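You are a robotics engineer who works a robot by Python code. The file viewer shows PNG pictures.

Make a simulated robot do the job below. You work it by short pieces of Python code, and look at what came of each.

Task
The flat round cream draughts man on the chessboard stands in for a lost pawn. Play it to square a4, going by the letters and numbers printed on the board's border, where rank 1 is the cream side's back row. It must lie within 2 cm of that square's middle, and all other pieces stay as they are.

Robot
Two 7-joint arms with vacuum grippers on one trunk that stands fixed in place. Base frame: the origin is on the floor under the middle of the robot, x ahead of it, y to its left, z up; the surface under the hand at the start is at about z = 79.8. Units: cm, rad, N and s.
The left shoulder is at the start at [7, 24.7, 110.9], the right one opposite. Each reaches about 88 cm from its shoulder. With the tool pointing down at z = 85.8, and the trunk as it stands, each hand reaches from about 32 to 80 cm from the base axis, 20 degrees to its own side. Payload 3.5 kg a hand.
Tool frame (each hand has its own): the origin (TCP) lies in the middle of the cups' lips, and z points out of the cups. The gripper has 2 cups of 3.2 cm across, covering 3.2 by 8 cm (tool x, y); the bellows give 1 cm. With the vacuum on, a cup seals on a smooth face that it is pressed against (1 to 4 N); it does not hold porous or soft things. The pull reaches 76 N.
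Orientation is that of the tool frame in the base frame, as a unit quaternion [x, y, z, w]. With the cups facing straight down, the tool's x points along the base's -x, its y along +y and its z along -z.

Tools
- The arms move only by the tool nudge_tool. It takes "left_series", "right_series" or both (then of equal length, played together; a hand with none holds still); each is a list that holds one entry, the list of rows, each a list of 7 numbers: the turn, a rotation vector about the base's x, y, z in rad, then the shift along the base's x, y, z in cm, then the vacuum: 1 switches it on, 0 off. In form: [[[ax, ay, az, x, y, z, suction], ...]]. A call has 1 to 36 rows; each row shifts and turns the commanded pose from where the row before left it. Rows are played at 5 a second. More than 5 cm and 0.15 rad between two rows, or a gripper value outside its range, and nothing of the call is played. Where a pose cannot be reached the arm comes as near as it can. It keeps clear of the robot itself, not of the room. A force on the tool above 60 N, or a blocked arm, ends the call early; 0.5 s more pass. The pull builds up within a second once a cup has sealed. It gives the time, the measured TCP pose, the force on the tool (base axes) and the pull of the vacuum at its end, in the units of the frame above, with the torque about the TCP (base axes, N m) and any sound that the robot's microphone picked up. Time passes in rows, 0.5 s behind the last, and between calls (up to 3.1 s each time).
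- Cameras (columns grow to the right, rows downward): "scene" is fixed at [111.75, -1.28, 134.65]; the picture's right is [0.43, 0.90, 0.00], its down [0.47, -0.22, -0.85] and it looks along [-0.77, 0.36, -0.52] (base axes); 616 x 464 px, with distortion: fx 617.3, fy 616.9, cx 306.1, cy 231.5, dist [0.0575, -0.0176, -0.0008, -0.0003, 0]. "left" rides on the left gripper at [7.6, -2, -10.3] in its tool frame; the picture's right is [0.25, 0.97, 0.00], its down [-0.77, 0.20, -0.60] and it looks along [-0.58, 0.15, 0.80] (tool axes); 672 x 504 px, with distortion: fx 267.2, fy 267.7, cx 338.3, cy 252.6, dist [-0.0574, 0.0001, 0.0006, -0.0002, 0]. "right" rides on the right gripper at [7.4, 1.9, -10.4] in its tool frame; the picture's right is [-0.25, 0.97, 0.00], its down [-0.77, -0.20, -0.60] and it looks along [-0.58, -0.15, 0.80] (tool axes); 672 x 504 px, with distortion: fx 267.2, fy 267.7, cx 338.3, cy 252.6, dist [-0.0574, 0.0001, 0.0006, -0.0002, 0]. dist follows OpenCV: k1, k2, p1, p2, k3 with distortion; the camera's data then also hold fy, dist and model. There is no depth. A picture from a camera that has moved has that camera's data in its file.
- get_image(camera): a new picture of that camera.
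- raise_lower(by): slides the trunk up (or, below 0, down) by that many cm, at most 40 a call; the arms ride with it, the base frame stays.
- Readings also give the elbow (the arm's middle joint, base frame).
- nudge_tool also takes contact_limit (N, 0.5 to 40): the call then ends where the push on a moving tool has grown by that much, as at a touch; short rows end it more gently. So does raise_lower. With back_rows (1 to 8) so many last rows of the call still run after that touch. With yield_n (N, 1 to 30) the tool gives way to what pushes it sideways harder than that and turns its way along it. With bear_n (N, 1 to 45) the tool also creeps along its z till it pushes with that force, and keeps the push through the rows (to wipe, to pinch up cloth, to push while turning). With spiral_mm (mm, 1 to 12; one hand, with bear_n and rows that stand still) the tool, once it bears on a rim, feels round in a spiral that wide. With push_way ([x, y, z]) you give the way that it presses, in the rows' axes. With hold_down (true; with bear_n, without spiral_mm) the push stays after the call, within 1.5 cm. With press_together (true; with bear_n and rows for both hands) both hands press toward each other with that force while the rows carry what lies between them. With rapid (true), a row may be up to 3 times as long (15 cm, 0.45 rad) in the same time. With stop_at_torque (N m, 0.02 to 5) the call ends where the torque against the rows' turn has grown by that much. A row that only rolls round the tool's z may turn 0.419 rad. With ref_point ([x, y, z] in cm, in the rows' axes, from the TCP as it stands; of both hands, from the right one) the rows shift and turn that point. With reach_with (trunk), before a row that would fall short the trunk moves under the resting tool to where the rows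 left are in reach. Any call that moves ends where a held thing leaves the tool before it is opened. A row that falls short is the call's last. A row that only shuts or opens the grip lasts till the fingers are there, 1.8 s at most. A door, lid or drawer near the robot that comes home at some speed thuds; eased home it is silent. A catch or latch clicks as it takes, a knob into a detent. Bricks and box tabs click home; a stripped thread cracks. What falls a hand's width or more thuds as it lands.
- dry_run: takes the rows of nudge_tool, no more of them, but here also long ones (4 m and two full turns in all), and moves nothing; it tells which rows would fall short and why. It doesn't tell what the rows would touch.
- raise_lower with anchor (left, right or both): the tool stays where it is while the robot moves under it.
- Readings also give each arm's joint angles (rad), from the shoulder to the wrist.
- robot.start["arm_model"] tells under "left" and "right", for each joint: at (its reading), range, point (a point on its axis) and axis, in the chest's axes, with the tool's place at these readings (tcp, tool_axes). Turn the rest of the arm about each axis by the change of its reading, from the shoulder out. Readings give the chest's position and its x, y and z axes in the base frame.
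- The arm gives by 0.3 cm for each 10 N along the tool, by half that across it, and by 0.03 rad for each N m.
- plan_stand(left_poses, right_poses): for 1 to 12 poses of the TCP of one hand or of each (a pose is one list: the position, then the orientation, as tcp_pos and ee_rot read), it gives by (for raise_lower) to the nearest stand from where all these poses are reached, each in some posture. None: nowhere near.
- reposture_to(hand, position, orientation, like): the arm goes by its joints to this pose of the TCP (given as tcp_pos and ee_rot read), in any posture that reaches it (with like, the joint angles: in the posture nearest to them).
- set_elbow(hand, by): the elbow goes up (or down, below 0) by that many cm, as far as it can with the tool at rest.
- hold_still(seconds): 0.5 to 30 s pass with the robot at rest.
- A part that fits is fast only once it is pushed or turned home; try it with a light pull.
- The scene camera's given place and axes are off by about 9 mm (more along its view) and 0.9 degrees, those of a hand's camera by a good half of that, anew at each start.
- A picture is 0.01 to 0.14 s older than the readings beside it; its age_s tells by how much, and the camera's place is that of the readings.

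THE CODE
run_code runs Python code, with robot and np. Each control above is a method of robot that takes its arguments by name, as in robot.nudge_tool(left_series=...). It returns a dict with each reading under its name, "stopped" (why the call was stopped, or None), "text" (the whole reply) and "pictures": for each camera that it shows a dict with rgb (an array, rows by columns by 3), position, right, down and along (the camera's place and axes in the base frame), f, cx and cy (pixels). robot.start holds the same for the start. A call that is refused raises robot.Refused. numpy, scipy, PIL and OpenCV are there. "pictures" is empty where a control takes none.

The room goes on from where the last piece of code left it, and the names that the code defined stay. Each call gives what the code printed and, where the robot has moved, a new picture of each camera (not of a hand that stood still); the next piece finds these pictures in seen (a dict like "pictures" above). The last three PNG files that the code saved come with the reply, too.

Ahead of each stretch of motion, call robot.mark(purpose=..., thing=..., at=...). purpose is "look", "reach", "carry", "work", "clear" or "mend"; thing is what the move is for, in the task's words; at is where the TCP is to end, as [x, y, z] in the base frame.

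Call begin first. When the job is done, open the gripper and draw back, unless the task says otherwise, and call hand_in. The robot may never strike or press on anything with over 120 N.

Request:
begin()

```text
The code runs in /workdir/runs/start0.
clock: 0.0
left_tcp_pos: [41.79, 47.7, 102.65]
left_ee_rot: [0.0, 1.0, -0.001, 0.0]
left_wrist_force: [0.7, -0.2, -1.0]
left_wrist_torque: [0.0, 0.0, 0.03]
left_pull: 0.0
left_joint angles: [2.487, -0.096, -1.061, 1.946, -0.846, -0.709, -0.307]
left_elbow: [30.0, 24.04, 138.38]
right_tcp_pos: [45.68, 4.02, 109.02]
right_ee_rot: [-0.001, 1.0, 0.0, 0.001]
right_wrist_force: [0.2, -0.2, 0.2]
right_wrist_torque: [0.02, 0.01, -0.01]
right_pull: 0.0
right_joint angles: [2.475, -0.054, 1.138, 1.569, 1.07, -0.902, 0.087]
right_elbow: [29.92, -19.81, 137.88]
trunk travel left (down, up): [-60.5, 23.5]
chest position: [0.0, 0.05, 110.78]
chest axes: [[1.0, 0.0, -0.0001], [0.0, 1.0, -0.0001], [0.0001, 0.0001, 1.0]]
at 0 s; pictures: scene, right, left
```

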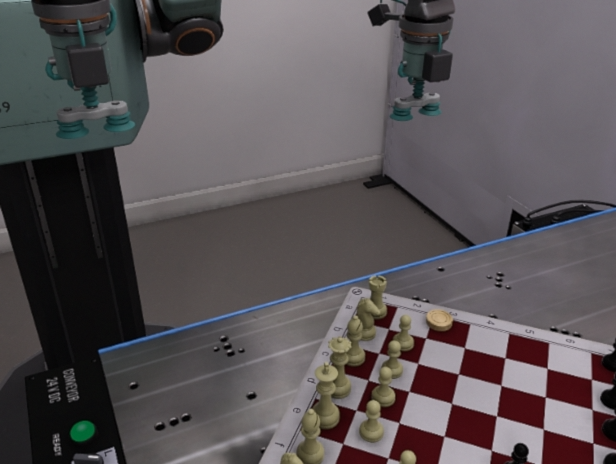

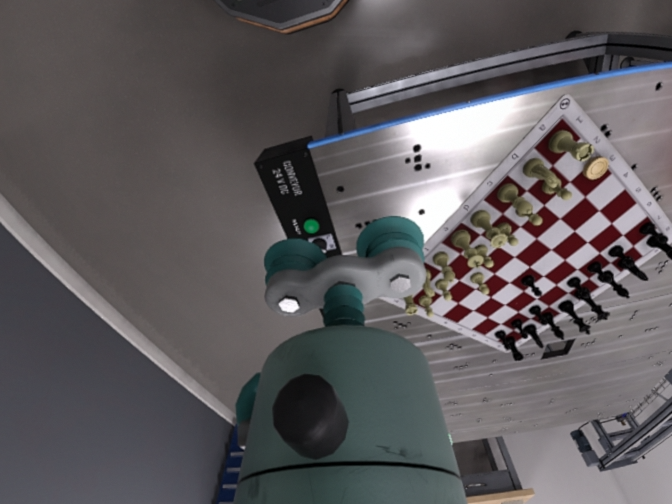

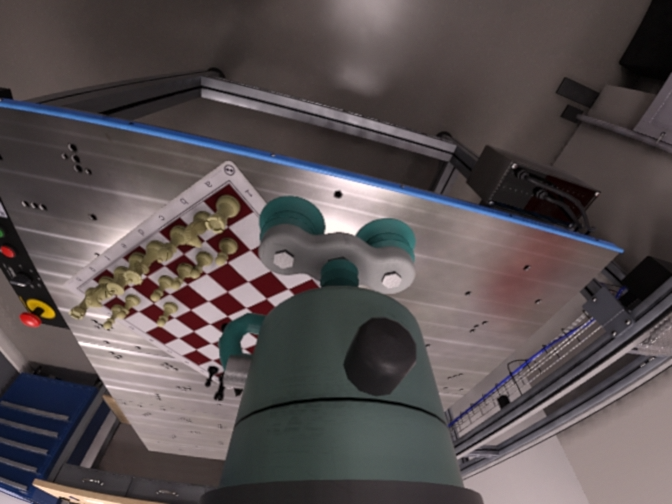

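```python
from PIL import Image
import cv2
S=robot.start
print(S.keys())
for k,p in S['pictures'].items():
    print(k,{a:(b if a!='rgb' else b.shape) for a,b in p.items()})
print(S['arm_model'])
def crop(p,box,s,name):
    im=Image.fromarray(np.asarray(p['rgb']).astype(np.uint8)).crop(box)
    im.resize((im.width*s,im.height*s),Image.BICUBIC).save(name)
crop(S['pictures']['scene'],(256,250,616,464),4,'a.png')
crop(S['pictures']['right'],(390,80,672,380),4,'b.png')
crop(S['pictures']['left'],(50,150,350,410),4,'c.png')
```

```text
dict_keys(['stopped', 'text', 'clock', 'left_tcp_pos', 'left_ee_rot', 'left_wrist_force', 'left_wrist_torque', 'left_pull', 'left_joint angles', 'left_elbow', 'right_tcp_pos', 'right_ee_rot', 'right_wrist_force', 'right_wrist_torque', 'right_pull', 'right_joint angles', 'right_elbow', 'trunk travel left (down, up)', 'chest position', 'chest axes', 'pictures', 'arm_model'])
scene {'position': array([111.75,  -1.28, 134.65]), 'right': array([0.4259, 0.9048, 0.    ]), 'down': array([ 0.4739, -0.2231, -0.8519]), 'along': array([-0.7707,  0.3628, -0.5238]), 'f': 617.3, 'cx': 306.1, 'cy': 231.5, 'fy': 616.9, 'dist': array([ 0.0575, -0.0176, -0.0008, -0.0003,  0.    ]), 'model': 'radial', 'age_s': 0.077, 'rgb': (464, 616, 3)}
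right {'position': array([ 38.34,   6.01, 119.37]), 'right': array([0.2525, 0.9676, 0.0031]), 'down': array([ 0.7705, -0.203 ,  0.6043]), 'along': array([ 0.5853, -0.1502, -0.7968]), 'f': 267.2, 'cx': 338.3, 'cy': 252.6, 'fy': 267.7, 'dist': array([-0.0574,  0.0001,  0.0006, -0.0002,  0.    ]), 'model': 'radial', 'age_s': 0.101, 'rgb': (504, 672, 3)}
left {'position': array([ 34.39,  45.9 , 112.89]), 'right': array([-2.526e-01,  9.675e-01, -6.000e-04]), 'down': array([0.7713, 0.2019, 0.6036]), 'along': array([ 0.5842,  0.152 , -0.7973]), 'f': 267.2, 'cx': 338.3, 'cy': 252.6, 'fy': 267.7, 'dist': array([-0.0574,  0.0001,  0.0006, -0.0002,  0.    ]), 'model': 'radial', 'age_s': 0.092, 'rgb': (504, 672, 3)}
{'left': {'at': [2.48709, -0.09599, -1.06168, 1.94622, -0.84561, -0.70791, -0.307], 'range': [[-1.15192, 2.96706], [-0.40143, 2.56563], [-2.56563, 2.56563], [0.03491, 2.51327], [-1.46608, 1.46608], [-2.00713, 2.00713], [-3.00197, 3.00197]], 'point': [[6.98, 17.4, 0.01], [6.98, 24.65, 0.01], [13.48, 23.63, 8.48], [29.99, 23.93, 27.51], [36.97, 46.25, 16.63], [41.79, 47.78, 10.73], [41.79, 47.78, 5.23]], 'axis': [[0.0, -1.0, -0.0001], [-0.7935, -0.0001, 0.6086], [-0.6058, 0.0959, -0.7898], [-0.6644, 0.4851, 0.5685], [0.7241, 0.2295, 0.6504], [0.3022, -0.9532, -0.0001], [-0.0002, -0.0001, 1.0]], 'slides': [False, False, False, False, False, False, False], 'tcp': [41.79, 47.78, -8.27], 'tool_axes': [[-1.0, 0.0001, -0.0002], [0.0001, 1.0, 0.0001], [0.0002, 0.0001, -1.0]]}, 'right': {'at': [2.47488, -0.05498, 1.13813, 1.5687, 1.06919, -0.90321, 0.08692], 'range': [[-1.15192, 2.96706], [-0.40143, 2.56563], [-2.56563, 2.56563], [0.03491, 2.51327], [-1.46608, 1.46608], [-2.00713, 2.00713], [-3.00197, 3.00197]], 'point': [[6.98, -17.44, 0.01], [6.98, -24.69, 0.0], [13.6, -24.1, 8.41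], [29.97, -19.91, 27.11], [39.57, 3.47, 21.96], [45.65, 4.0, 17.15], [45.65, 4.01, 11.65]], 'axis': [[0.0, -1.0, -0.0001], [0.7859, 0.0001, -0.6183], [0.6174, 0.0548, 0.7847], [-0.7277, 0.4186, 0.5433], [-0.6167, -0.0529, -0.7854], [0.0868, -0.9962, -0.0011], [0.0001, 0.0011, -1.0]], 'slides': [False, False, False, False, False, False, False], 'tcp': [45.65, 4.02, -1.85], 'tool_axes': [[-1.0, 0.0, -0.0001], [0.0, 1.0, 0.0011], [0.0001, 0.0011, -1.0]]}}
at 0 s; pictures: a.png, b.png, c.png
```

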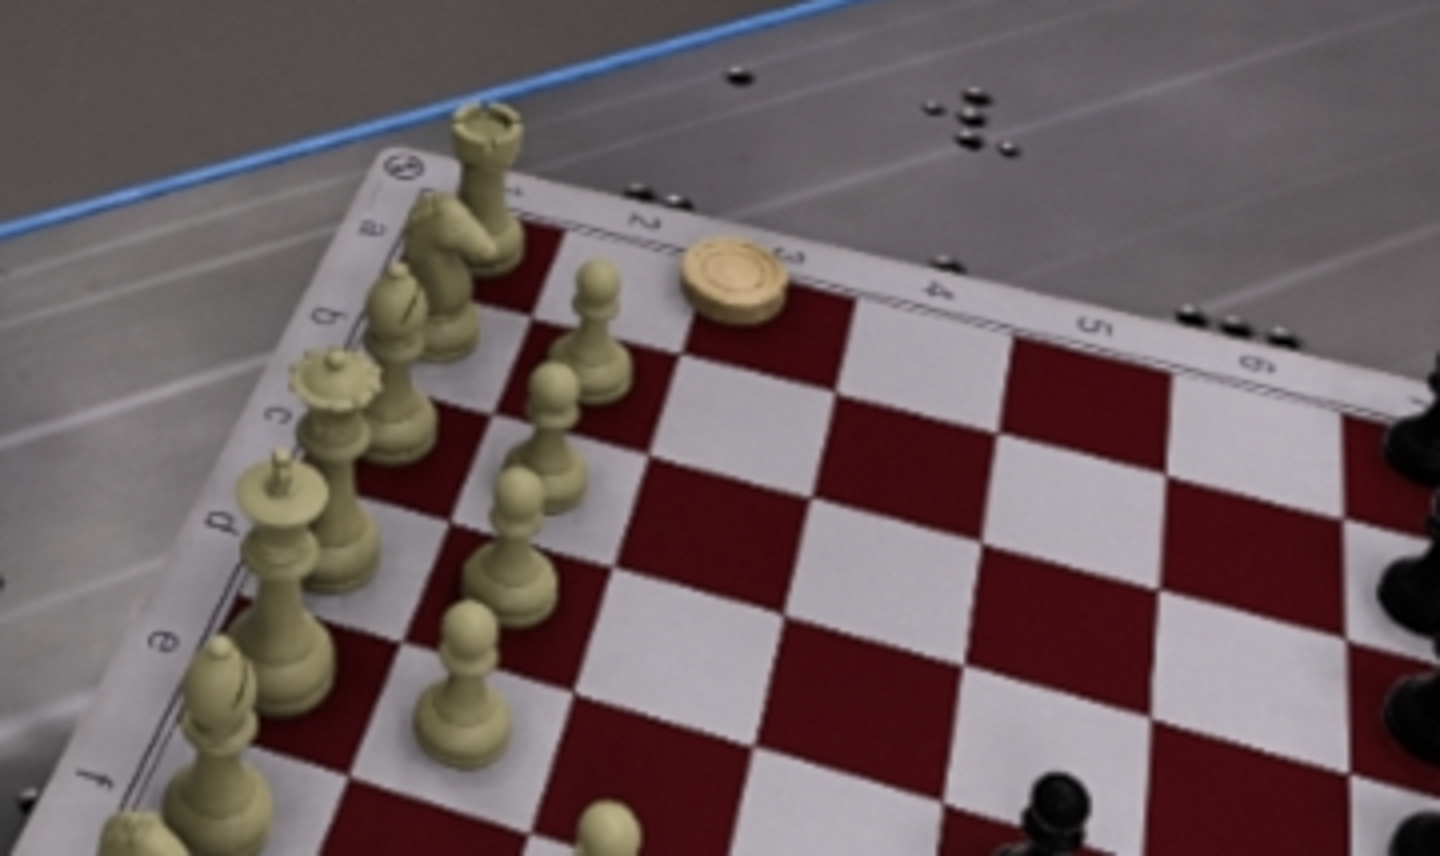

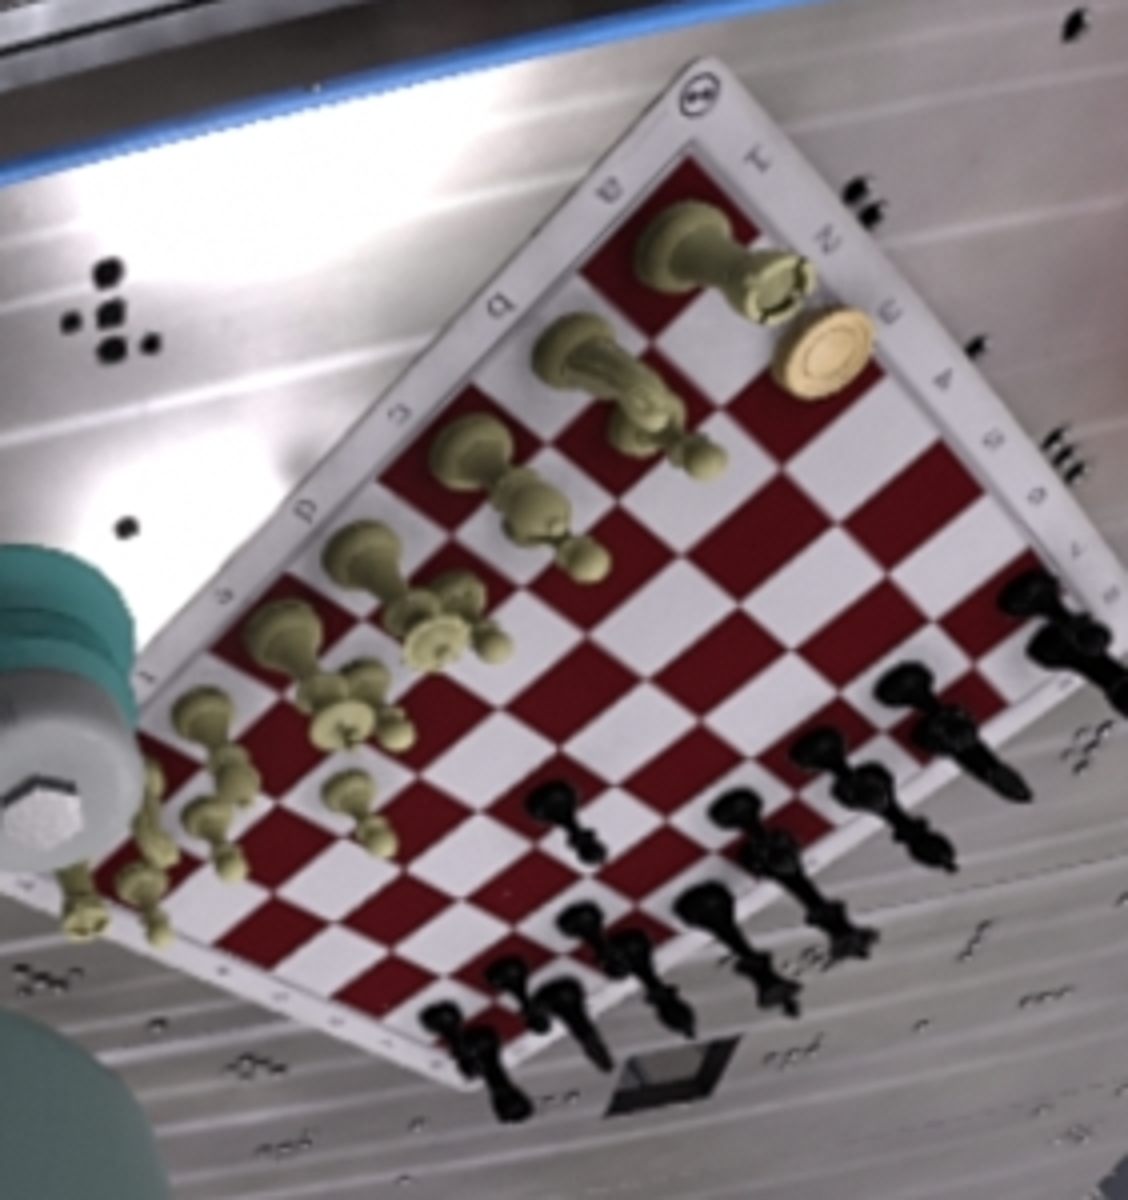

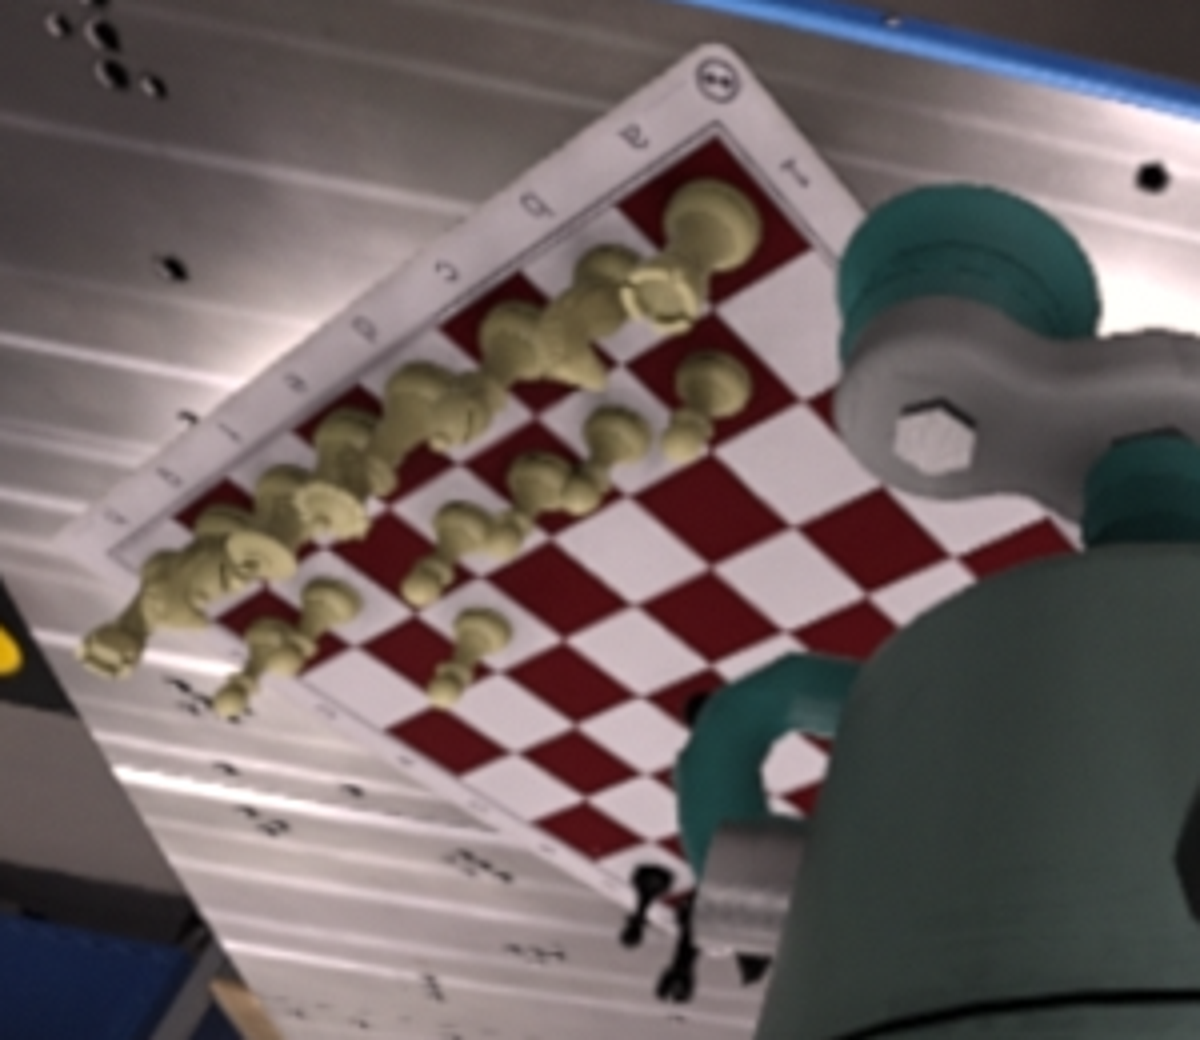

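```python
from scipy.spatial.transform import Rotation as R
from scipy.optimize import least_squares
P=S['pictures']
raw={'scene':((256,250),{(1,1):(532,318),(1,2):(683,353),(1,3):(836,391),(1,4):(998,433),(1,5):(1167,477),(1,6):(1344,520),(2,1):(496,414),(2,2):(650,455),(2,3):(812,497),(2,4):(982,542),(2,5):(1159,590),(2,6):(1346,638),(3,2):(613,568),(3,3):(785,615),(3,4):(964,665),(3,5):(1151,717),(3,6):(1349,773),(4,2):(576,694),(4,3):(753,746),(4,1):(402,643),(5,1):(351,777)}),
'right':((390,80),{(1,1):(651,343),(1,2):(720,408),(1,3):(783,467),(1,4):(838,522),(1,5):(888,574),(1,6):(934,622),(2,1):(549,443),(2,2):(618,500),(2,3):(682,554),(2,4):(739,604),(2,5):(792,650),(3,1):(453,537),(3,2):(524,587),(3,3):(588,634),(3,4):(646,678),(3,5):(701,718),(4,3):(501,708),(4,4):(560,747),(4,5):(615,785),(5,3):(418,774),(5,4):(479,811),(6,4):(404,870),(7,4):(334,921),(6,5):(461,900),(7,5):(389,948)}),
'left':((50,150),{(1,2):(805,402),(2,3):(795,527),(3,2):(630,495),(3,3):(711,567),(2,4):(869,596),(3,4):(786,632),(4,2):(553,537),(4,3):(636,604),(4,4):(711,664),(5,2):(483,577),(5,3):(565,639),(5,4):(641,695),(6,4):(577,725),(7,4):(517,752)})}
def refine(p,uv,w=3):
    g=cv2.cvtColor(np.asarray(p['rgb']).astype(np.uint8),cv2.COLOR_RGB2GRAY)
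    c=np.array(uv,np.float32).reshape(-1,1,2).copy()
    cv2.cornerSubPix(g,c,(w,w),(-1,-1),(3,50,0.001))
    return c.reshape(-1,2).astype(float)
obs={}
for k,(o,d) in raw.items():
    ij=np.array(list(d.keys()),float); uv=(np.array(list(d.values()))+.5)/4-.5+o
    r=refine(P[k],uv); print(k,np.abs(r-uv).max())
    obs[k]=(ij,r)
def cam(p,d=np.zeros(6)):
    M=np.array([p['right'],p['down'],p['along']]).T
    M=R.from_rotvec(d[3:]).as_matrix()@R.from_matrix(M).as_matrix()
    K=np.array([[p['f'],0,p['cx']],[0,p['fy'],p['cy']],[0,0,1]])
    return np.array(p['position'])+d[:3],M,K,np.array(p['dist'])
def proj(c,X):
    t,M,K,D=c
    Y=(np.atleast_2d(X)-t)@M
    return cv2.projectPoints(Y.reshape(-1,1,3),np.zeros(3),np.zeros(3),K,D)[0].reshape(-1,2)
def ray(c,uv):
    t,M,K,D=c
    n=cv2.undistortPointsIter(np.array(uv,float).reshape(-1,1,2),K,D,None,None,(3,100,1e-9)).reshape(-1,2)
    return np.c_[n,np.ones(len(n))]@M.T
def onz(c,uv,z):
    r=ray(c,uv); return c[0]+r*((z-c[0][2])/r[:,2])[:,None]
def board(b,ij):
    x,y,z,a,s=b
    ej=np.array([np.cos(a),np.sin(a),0]); ei=np.array([np.sin(a),-np.cos(a),0])
    ij=np.atleast_2d(ij)
    return np.array([x,y,z])+s*(ij[:,:1]*ei+ij[:,1:2]*ej)
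for k in obs:
    X=onz(cam(P[k]),obs[k][1],79.9)
    f=least_squares(lambda b:(board([b[0],b[1],79.9,b[2],b[3]],obs[k][0])-X).ravel(),[45,30,.8,5.5])
    print(k,f.x,np.abs(f.fun).max())
ks=list(obs)
def res(v):
    out=[]
    for n,k in enumerate(ks):
        d=v[5+6*n:11+6*n]
        out.append(((proj(cam(P[k],d),board(v[:5],obs[k][0]))-obs[k][1])/.25).ravel())
        s=1 if k=='scene' else .55
        out.append(d/np.array([.6]*3+[.01]*3)/s)
    out.append([(v[2]-79.9)/.5])
    return np.concatenate(out)
F=least_squares(res,np.r_[45,30,79.9,.8,5.5,np.zeros(18)])
np.set_printoptions(precision=3,suppress=True)
print(F.x[:5],F.x[5:].reshape(3,6),np.sqrt(np.mean(F.fun**2)),np.sqrt(np.diag(np.linalg.inv(F.jac.T@F.jac)))[:5])
B=F.x[:5]; C={k:cam(P[k],F.x[5+6*n:11+6*n]) for n,k in enumerate(ks)}
print('a4',board(B,[.5,3.5]))
crop(P['scene'],(415,295,465,345),16,'a.png')
crop(P['right'],(570,143,620,193),16,'b.png')
crop(P['scene'],(350,0,480,140),7,'c.png')
```

```text
scene 0.934234619140625
right 0.6954345703125
left 0.8064727783203125
scene [51.5583015  36.14823537  0.76336981  5.01053193] 0.09548601262538625
right [52.3268403  34.95386864  0.77631057  4.97559699] 0.09091349353415978
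left [51.18940856 35.41790984  0.78578686  4.85645223] 0.0387902594688434
[51.914 35.211 79.766  0.78   4.984] [[ 0.014 -0.07  -0.146  0.002 -0.009  0.012]
 [-0.31  -0.017 -0.357  0.005 -0.002  0.005]
 [ 0.305  0.039  0.459  0.002 -0.005 -0.005]] 0.39316228903457834 [0.232 0.242 0.289 0.003 0.03 ]
a4 [[66.065 45.712 79.766]]
at 0 s; pictures: a.png, b.png, c.png
```

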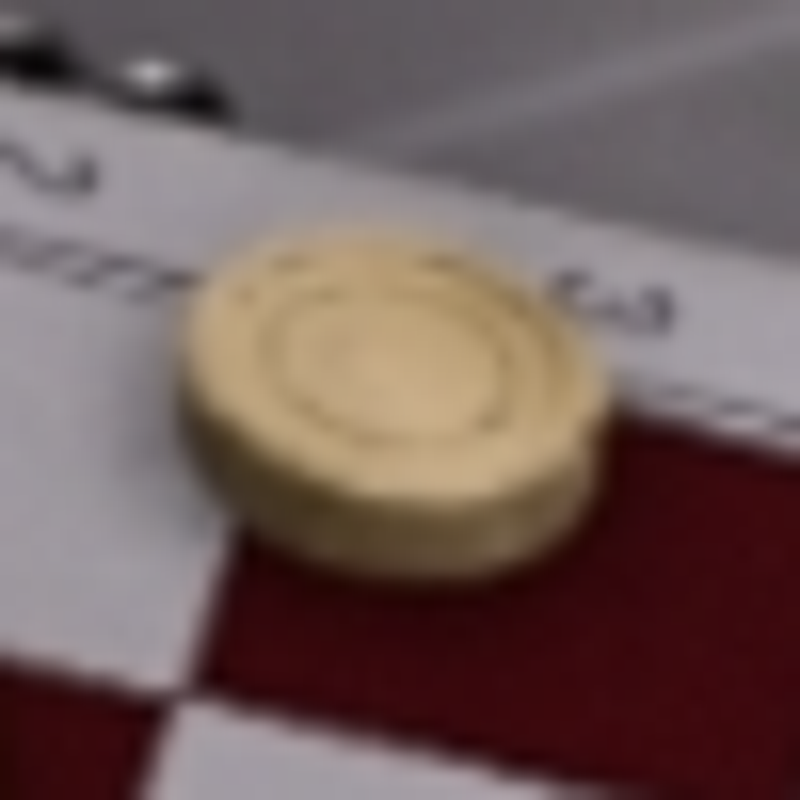

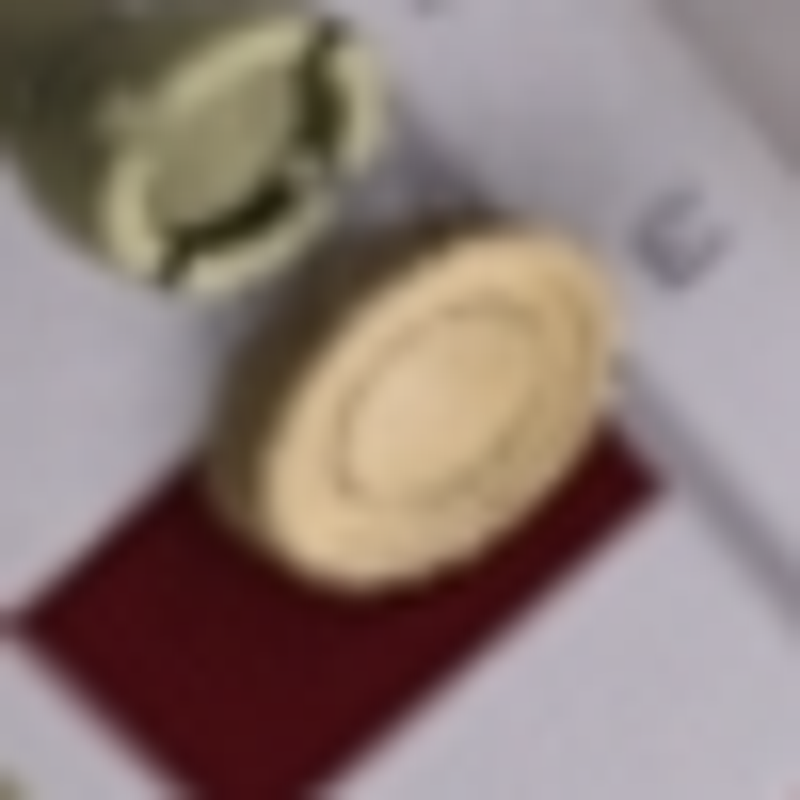

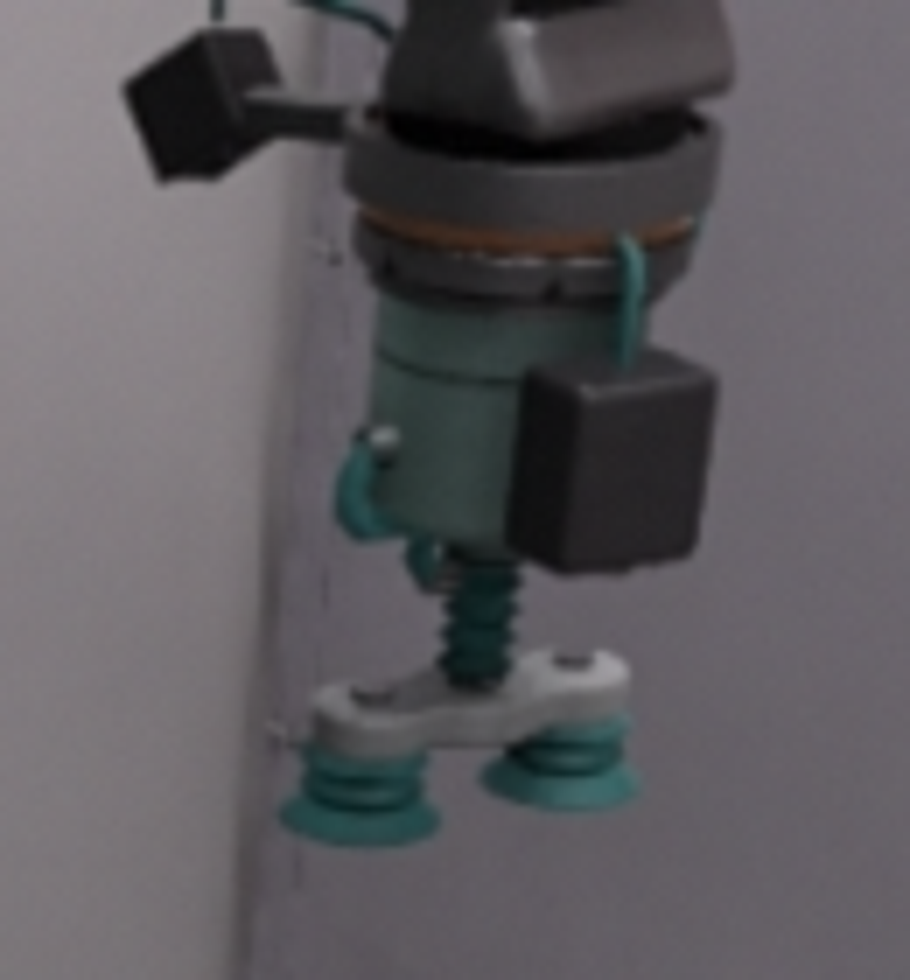

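```python
def px(o,s,pts): return (np.array(pts,float)+.5)/s-.5+o
es=px((415,295),16,[(183,340),(220,270),(290,232),(370,222),(460,243),(545,295),(605,380),(580,450),(510,490),(420,500),(320,482),(230,425)])
er=px((570,143),16,[(265,470),(300,380),(370,300),(450,240),(530,222),(600,260),(622,330),(590,430),(520,510),(440,570),(360,590),(290,555)])
def rm(v):
    return np.r_[np.linalg.norm(onz(C['scene'],es,v[2])[:,:2]-v[:2],axis=1)-v[3],np.linalg.norm(onz(C['right'],er,v[2])[:,:2]-v[:2],axis=1)-v[3]]
f=least_squares(rm,[60,42,80.8,1.7]); print(f.x,np.abs(f.fun).max()); man=f.x
def tri(l):
    A=np.zeros((3,3));b=np.zeros(3)
    for c,uv in l:
        r=ray(c,uv)[0];r/=np.linalg.norm(r);Q=np.eye(3)-np.outer(r,r);A+=Q;b+=Q@c[0]
    return np.linalg.solve(A,b)
print('rook top',tri([(C['scene'],px((256,250),4,(488,120))),(C['right'],px((390,80),4,(779,288))),(C['left'],px((50,150),4,(660,296)))]))
print('pawn b2 head',tri([(C['scene'],px((256,250),4,(598,281))),(C['right'],px((390,80),4,(703,457))),(C['left'],px((50,150),4,(685,440)))]))
# cups in scene
for h in ('left','right'):
    t=np.array(S[h+'_tcp_pos'])
    uv=proj(C['scene'],[t+[0,-2.4,0],t+[0,2.4,0]]); print(h,uv,(uv-[350,0]+.5)*7)
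def overlay(p,c,circles,box,s,name):
    im=np.array(Image.fromarray(np.asarray(p['rgb']).astype(np.uint8)).crop(box).resize(((box[2]-box[0])*s,(box[3]-box[1])*s),Image.BICUBIC))
    a=np.linspace(0,2*np.pi,48)
    for ctr,r,col in circles:
        uv=(proj(c,np.array(ctr)+r*np.c_[np.cos(a),np.sin(a),0*a])-box[:2]+.5)*s-.5
        for q in uv: cv2.circle(im,(int(round(q[0])),int(round(q[1]))),1,col,-1)
    Image.fromarray(im).save(name)
t=np.array(S['left_tcp_pos']); cups=[(t+[0,-2.4,0],1.6,(255,0,0)),(t+[0,2.4,0],1.6,(255,0,0))]
overlay(P['left'],C['left'],cups,(240,180,440,310),6,'a.png')
overlay(P['scene'],C['scene'],cups,(370,80,460,140),10,'b.png')
t=np.array(S['right_tcp_pos']); cups=[(t+[0,-2.4,0],1.6,(255,0,0)),(t+[0,2.4,0],1.6,(255,0,0))]
overlay(P['scene'],C['scene'],cups,(40,85,150,155),10,'c.png')
```

```text
[60.555 42.017 80.703  1.771] 0.09370837151449796
rook top [55.043 35.302 85.187]
pawn b2 head [62.11  35.395 83.621]
left [[399.94  111.789]
 [428.658 106.751]] [[353.08  786.025]
 [554.103 750.756]]
right [[ 69.334 126.771]
 [116.344 120.136]] [[-1961.162   890.9  ]
 [-1632.093   844.452]]
at 0 s; pictures: a.png, b.png, c.png
```

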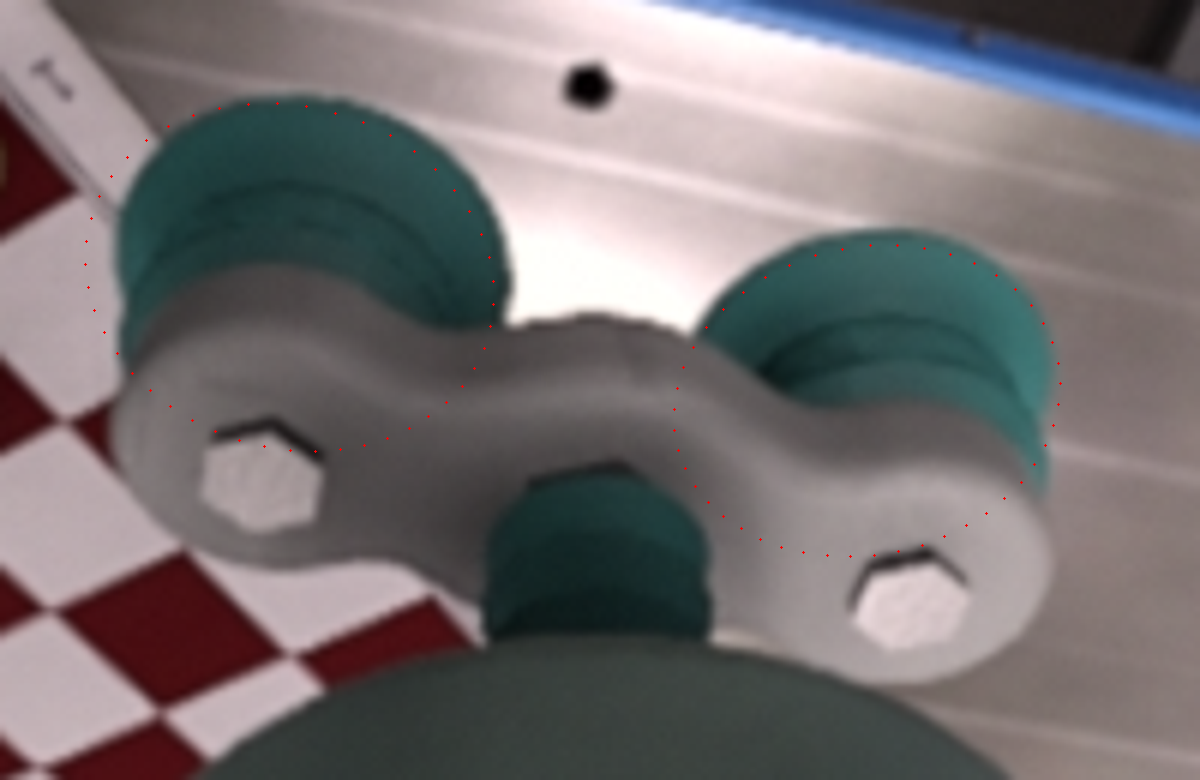

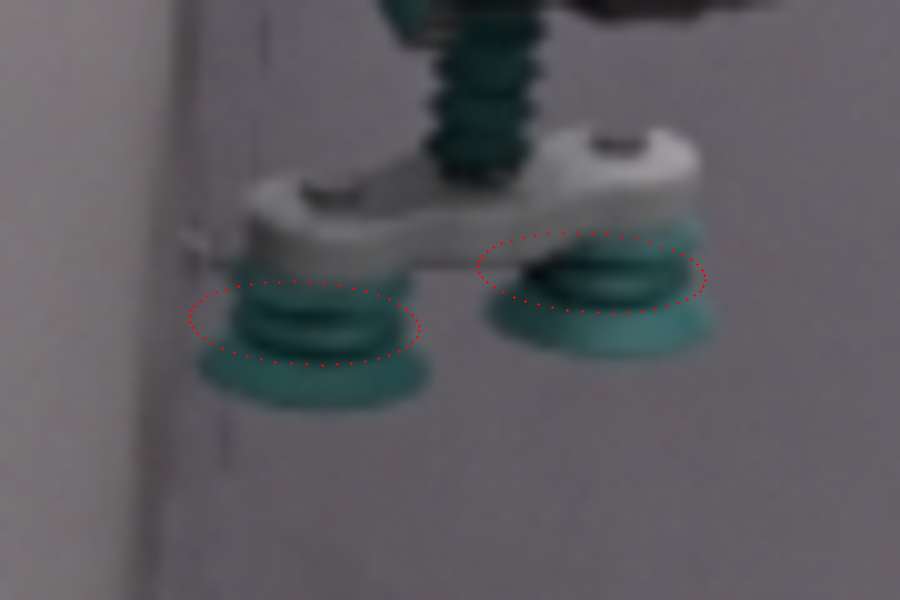

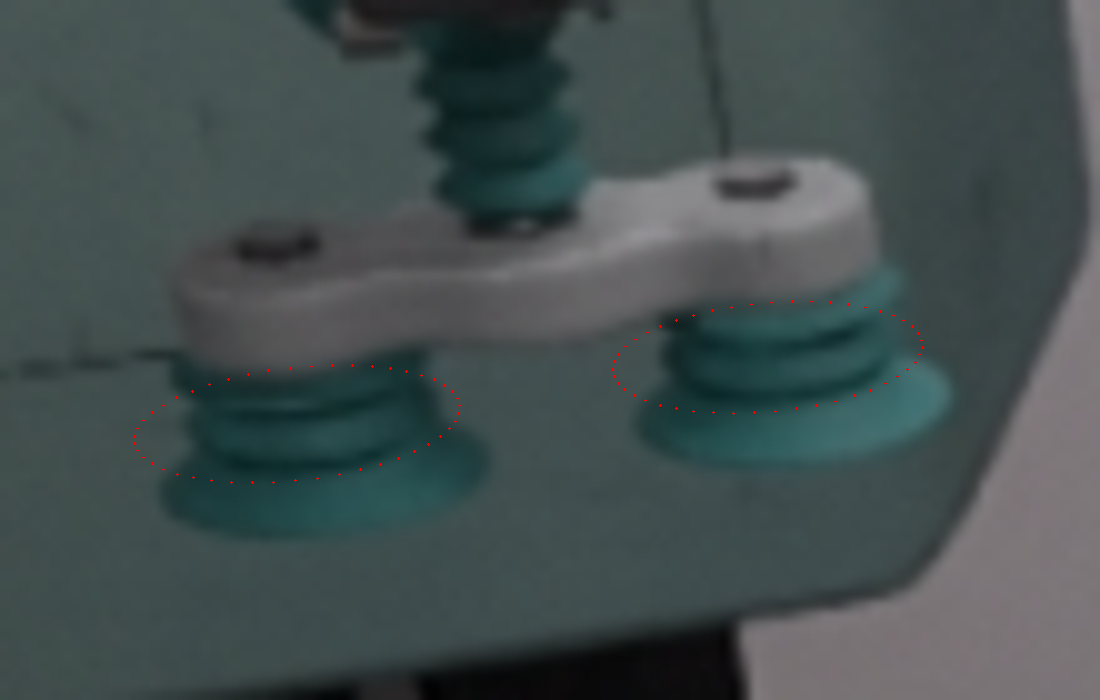

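```python
t=np.array(S['right_tcp_pos']); cups=[(t+[0,-2.4,0],1.6,(255,0,0)),(t+[0,2.4,0],1.6,(255,0,0))]
overlay(P['right'],C['right'],cups,(245,200,445,330),6,'a.png')
# averaged still pictures (no motion)
def avg(name,n=6):
    l=[robot.get_image(camera=name) for _ in range(n)]
    p=dict(l[-1]['pictures'][name]); p['rgb']=np.mean([np.asarray(q['pictures'][name]['rgb'],float) for q in l],0)
    return p,l[-1]
ps0,r=avg('scene'); print(r['text'])
crop(ps0,(330,260,616,420),5,'b.png')
```

```text
taken
at 0 s; pictures: a.png, b.png
```

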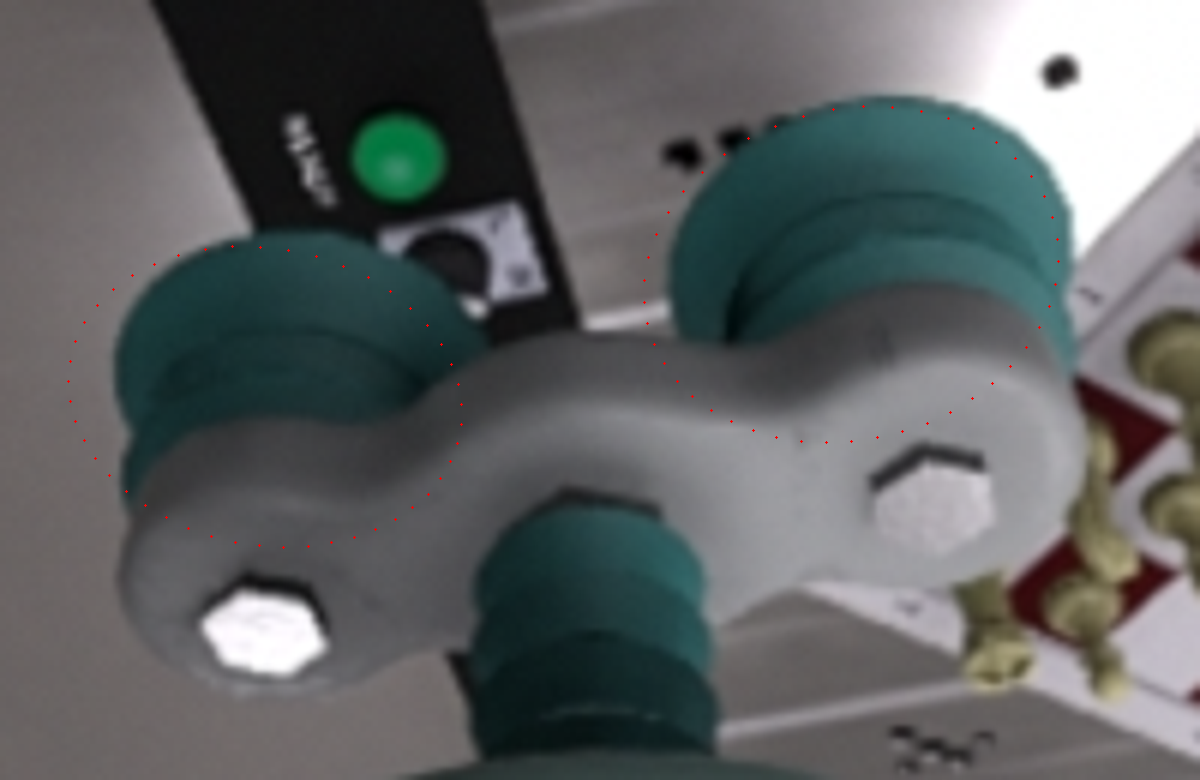

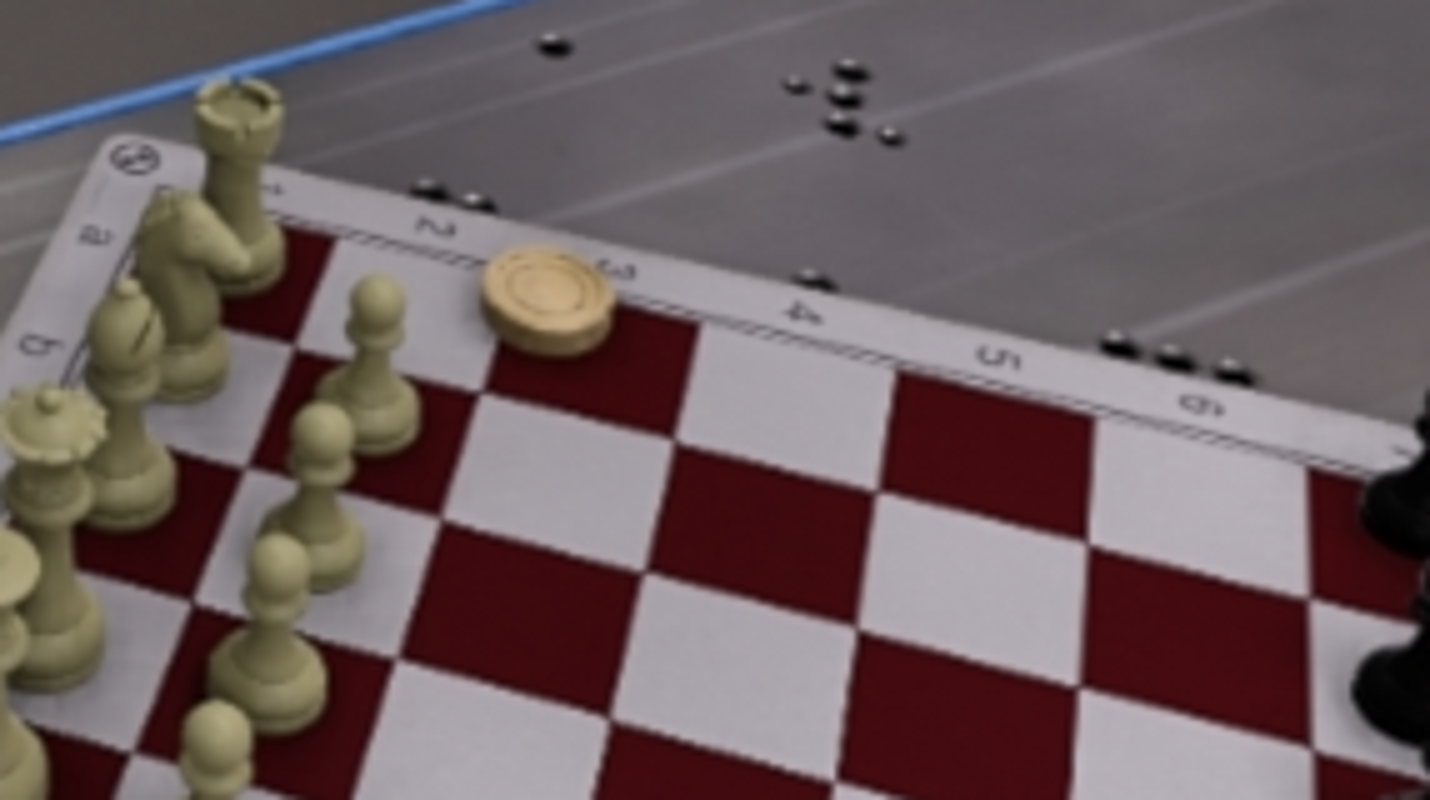

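```python
def pose(r,h): return np.array(r[h+'_tcp_pos'],float),R.from_quat(r[h+'_ee_rot']).as_matrix()
# camera error in the camera's own axes
def cam2(p,d):
    t,M,K,D=cam(p)
    return t+M@d[:3],M@R.from_rotvec(d[3:]).as_matrix(),K,D
grid=[(k,P[k],obs[k][0],obs[k][1]) for k in ks]
L0=pose(S,'left');R0=pose(S,'right')
cupobs=[('left',P['left'],L0,-1,px((240,180),6,[(118,250),(135,180),(180,128),(240,101),(300,95),(360,105),(420,133),(470,178),(502,235),(512,290)])),
('left',P['left'],L0,1,px((240,180),6,[(700,328),(740,283),(800,247),(870,230),(940,237),(1000,268),(1040,320),(1053,370)])),
('right',P['right'],R0,-1,px((245,200),6,[(115,370),(135,310),(180,265),(240,238),(310,231),(380,248),(440,284),(480,330)])),
('right',P['right'],R0,1,px((245,200),6,[(669,285),(685,215),(730,156),(800,113),(890,95),(970,108),(1035,153),(1072,225)])),
('scene',P['scene'],L0,-1,px((370,80),10,[(199,365),(215,388),(260,404),(320,411),(380,406),(420,390),(430,372)])),
('scene',P['scene'],L0,1,px((370,80),10,[(487,315),(505,337),(550,353),(610,360),(670,356),(705,342),(716,324)])),
('scene',P['scene'],R0,-1,px((40,85),10,[(161,495),(185,524),(240,538),(300,539),(380,526),(450,499),(489,462)])),
('scene',P['scene'],R0,1,px((40,85),10,[(638,425),(665,453),(720,467),(790,467),(860,455),(920,430),(951,395)]))]
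manobs=[('scene',P['scene'],es),('right',P['right'],er)]
def unpack(v): return v[:5],{k:v[5+6*n:11+6*n] for n,k in enumerate(ks)},v[23:27],v[27:30]
def res2(v,parts=False):
    b,d,m,cp=unpack(v); out=[]
    for k,p,ij,uv in grid: out.append(((proj(cam2(p,d[k]),board(b,ij))-uv)/.25).ravel())
    for k,p,(t,M),sg,uv in cupobs:
        c=cam2(p,d[k]); c=(M.T@(c[0]-t),M.T@c[1],c[2],c[3])
        X=onz(c,uv,cp[2]); out.append((np.linalg.norm(X[:,:2]-[0,sg*cp[0]],axis=1)-cp[1])/(.2 if k=='scene' else .05))
    for k,p,uv in manobs:
        out.append((np.linalg.norm(onz(cam2(p,d[k]),uv,m[2])[:,:2]-m[:2],axis=1)-m[3])/.07)
    for k in ks: out.append(d[k]/np.array([.5,.5,.8]+[.01]*3)/(1 if k=='scene' else .55))
    out.append(np.r_[(b[2]-79.9)/.3,(cp-[2.4,1.6,0])/[.05,.05,.1]])
    return out if parts else np.concatenate(out)
def fit(v0):
    F=least_squares(res2,v0); b,d,m,cp=unpack(F.x)
    print('board',b,'\nman',m,'cup',cp,'\n',d,'\n',np.array([np.sqrt(np.mean(o**2)) for o in res2(F.x,True)]))
    print('sd man',np.sqrt(np.diag(np.linalg.inv(F.jac.T@F.jac)))[23:27],'a4',board(b,[.5,3.5]))
    return F.x
V=fit(np.r_[B,np.zeros(18),man,2.4,1.6,0])
b,d,m,cp=unpack(V); a4=board(b,[.5,3.5])[0]
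for yaw in (0,.3,.6):
    off=2.4*np.array([-np.sin(yaw),np.cos(yaw),0])
    g=m[:3]+off; e=np.r_[a4[:2],m[2]]+off
    rows=[[0,0,yaw,*(g+[0,0,6]-L0[0]),0],[0,0,0,0,0,-6.3,0],[0,0,0,0,0,3,0],[0,0,0,*(e-g),0],[0,0,0,0,0,-3,0],[0,0,0,0,0,10,0]]
    print(yaw,g,e,robot.dry_run(left_series=[[list(map(float,x)) for x in rows]])['text'])
```

```text
board [51.697 35.079 80.225  0.78   4.989] 
man [60.344 41.886 81.17   1.774] cup [2.399 1.614 0.104] 
 {'scene': array([-0.347, -0.189, -0.172, -0.005, -0.006, -0.011]), 'right': array([-0.367, -0.391, -0.349, -0.002,  0.008,  0.001]), 'left': array([-0.126,  0.614, -0.675, -0.005, -0.003,  0.004])} 
 [0.412 0.241 0.288 0.199 0.211 0.331 0.19  0.225 0.275 0.295 0.206 0.586
 0.747 0.654 1.053 1.246 0.762]
sd man [0.067 0.067 0.106 0.015] a4 [[65.869 45.583 80.225]]
0 [60.344 44.286 81.17 ] [65.869 47.983 81.17 ] every row is in reach
0.3 [59.635 44.178 81.17 ] [65.16  47.876 81.17 ] every row is in reach
0.6 [58.989 43.866 81.17 ] [64.514 47.564 81.17 ] every row is in reach
at 0 s; pictures: scene
```

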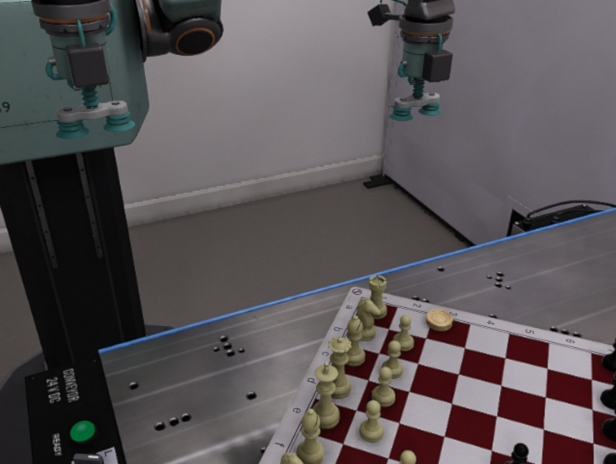

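```python
cmd=L0[0].copy()
def bez(pts,n):
    u=np.linspace(0,1,n+1); u=u*u*(3-2*u)
    from math import comb
    k=len(pts)-1
    return sum(comb(k,i)*((1-u)**(k-i)*u**i)[:,None]*np.array(p,float) for i,p in enumerate(pts))
def rows_of(path,s): return [[[0.,0.,0.,*map(float,q),s] for q in np.diff(path,axis=0)]]
g=m[:3]+[0,2.4,0]; hov=g+[0,0,5]
robot.mark(purpose='reach',thing='cream draughts man',at=[float(x) for x in g])
r1=robot.nudge_tool(left_series=rows_of(bez([cmd,hov+[0,0,9],hov],12),0)); cmd=hov.copy()
print(r1['text'])
pl1,_=avg('left',4); ps1,_=avg('scene',4); L1=pose(r1,'left')
circ=[(m[:3],m[3],(0,0,255))]+[(L1[0]+L1[1]@[0,s*2.4,0.1],1.6,(255,0,0)) for s in(-1,1)]
overlay(pl1,cam2(pl1,d['left']),circ,(240,140,360,260),8,'a.png')
overlay(ps1,cam2(ps1,d['scene']),circ,(405,255,505,345),10,'b.png')
```

```text
clock: 2.8
left_tcp_pos: [60.34, 44.35, 85.94]
left_ee_rot: [0.0, 1.0, -0.001, -0.001]
left_wrist_force: [-1.2, 0.3, 0.0]
left_wrist_torque: [-0.02, 0.01, 0.02]
left_pull: 0.1
left_joint angles: [2.04, 0.086, -0.644, 1.325, -0.696, -0.665, 0.079]
left_elbow: [39.65, 29.65, 124.46]
right_tcp_pos: [45.7, 4.04, 109.0]
right_ee_rot: [-0.001, 1.0, 0.0, 0.001]
right_wrist_force: [0.6, -0.4, 1.4]
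right_wrist_torque: [0.0, 0.0, 0.01]
right_pull: 0.1
right_joint angles: [2.475, -0.056, 1.138, 1.567, 1.07, -0.904, 0.087]
right_elbow: [29.92, -19.81, 137.88]
left joints allow a turn about the tool's z of: [3.491, -4.189]
trunk travel left (down, up): [-60.5, 23.5]
chest position: [0.0, 0.05, 110.78]
chest axes: [[1.0, 0.0, -0.0002], [0.0, 1.0, -0.0002], [0.0002, 0.0002, 1.0]]
at 3 s; pictures: scene, left, a.png, b.png
```

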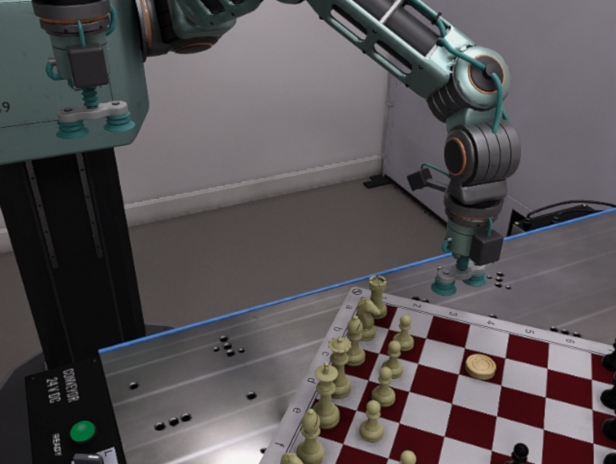

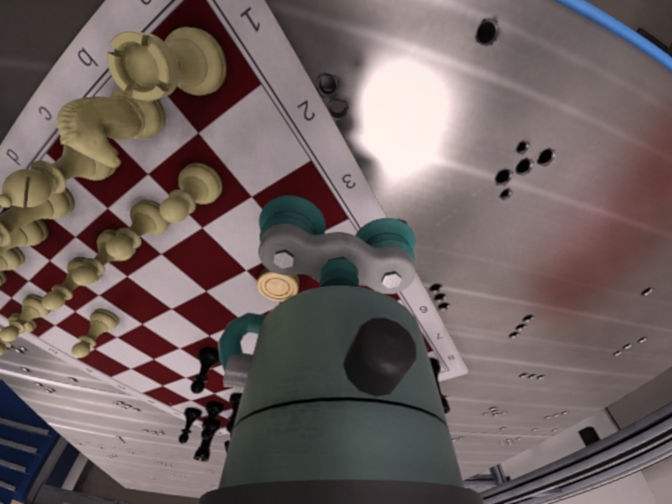

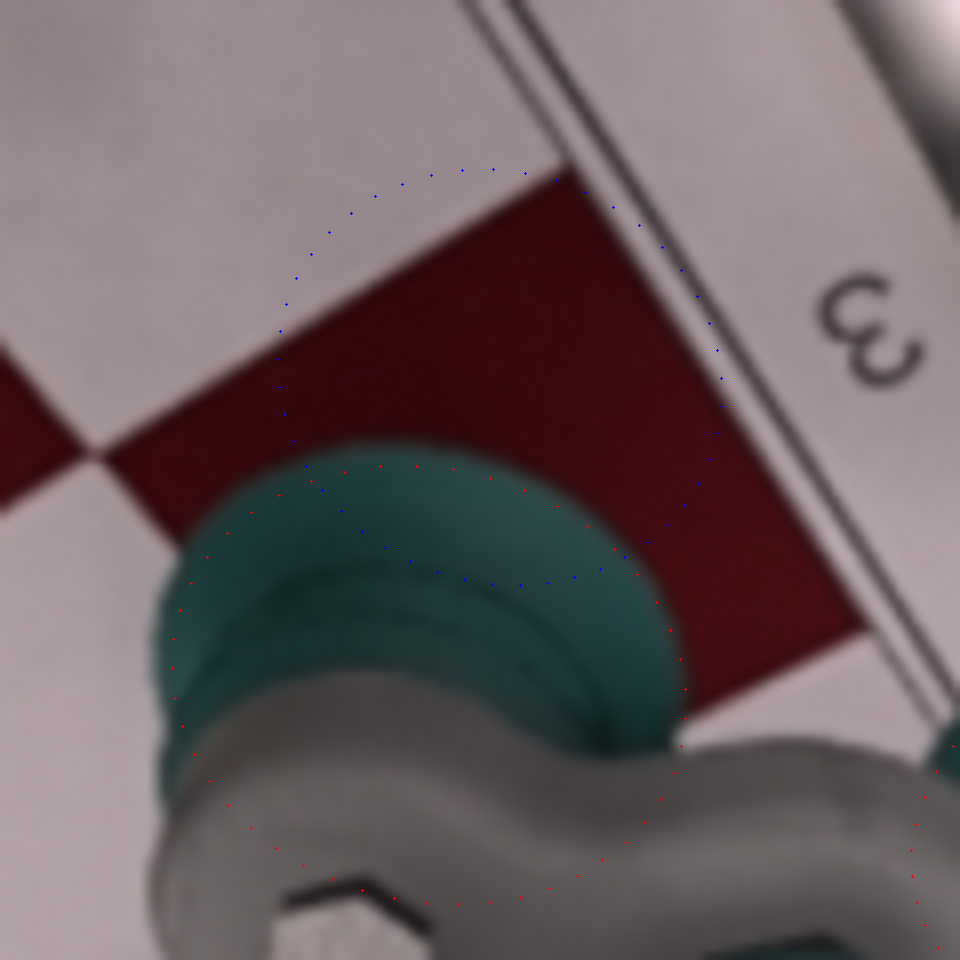

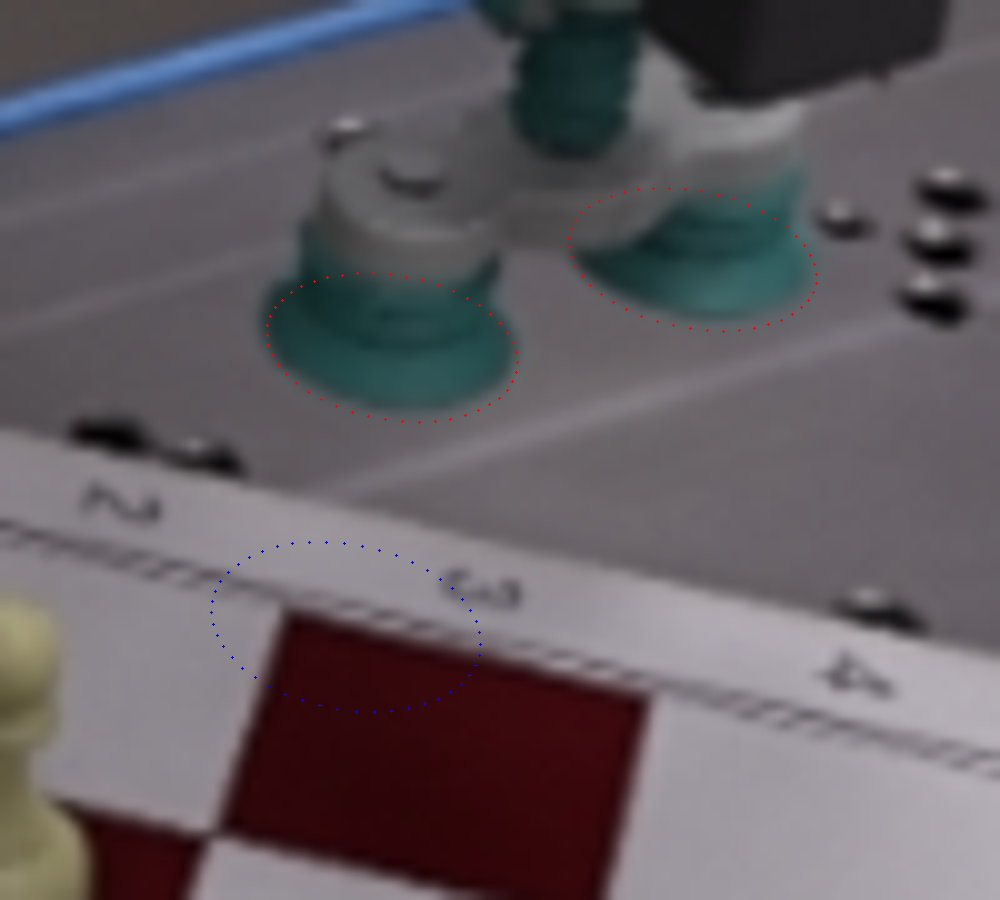

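```python
pl2,rr=avg('left',4); ps2,_=avg('scene',4); pr2,_=avg('right',4)
print(rr.keys(), pl1['position'],pl2['position'],pl2['along'])
print('diff',np.abs(ps2['rgb']-ps1['rgb'])[345:390,455:505].max())
Image.fromarray(np.clip(np.abs(ps2['rgb']-ps0['rgb'])*4,0,255).astype(np.uint8)).resize((1232,928)).save('c.png')
crop(ps2,(455,342,505,392),16,'a.png')
crop(pl2,(252,260,302,310),16,'b.png')
```

```text
dict_keys(['stopped', 'text', 'taken', 'pictures']) [52.82 42.45 96.31] [52.82 42.45 96.31] [ 0.583  0.154 -0.798]
diff 2.0
at 3 s; pictures: c.png, a.png, b.png
```

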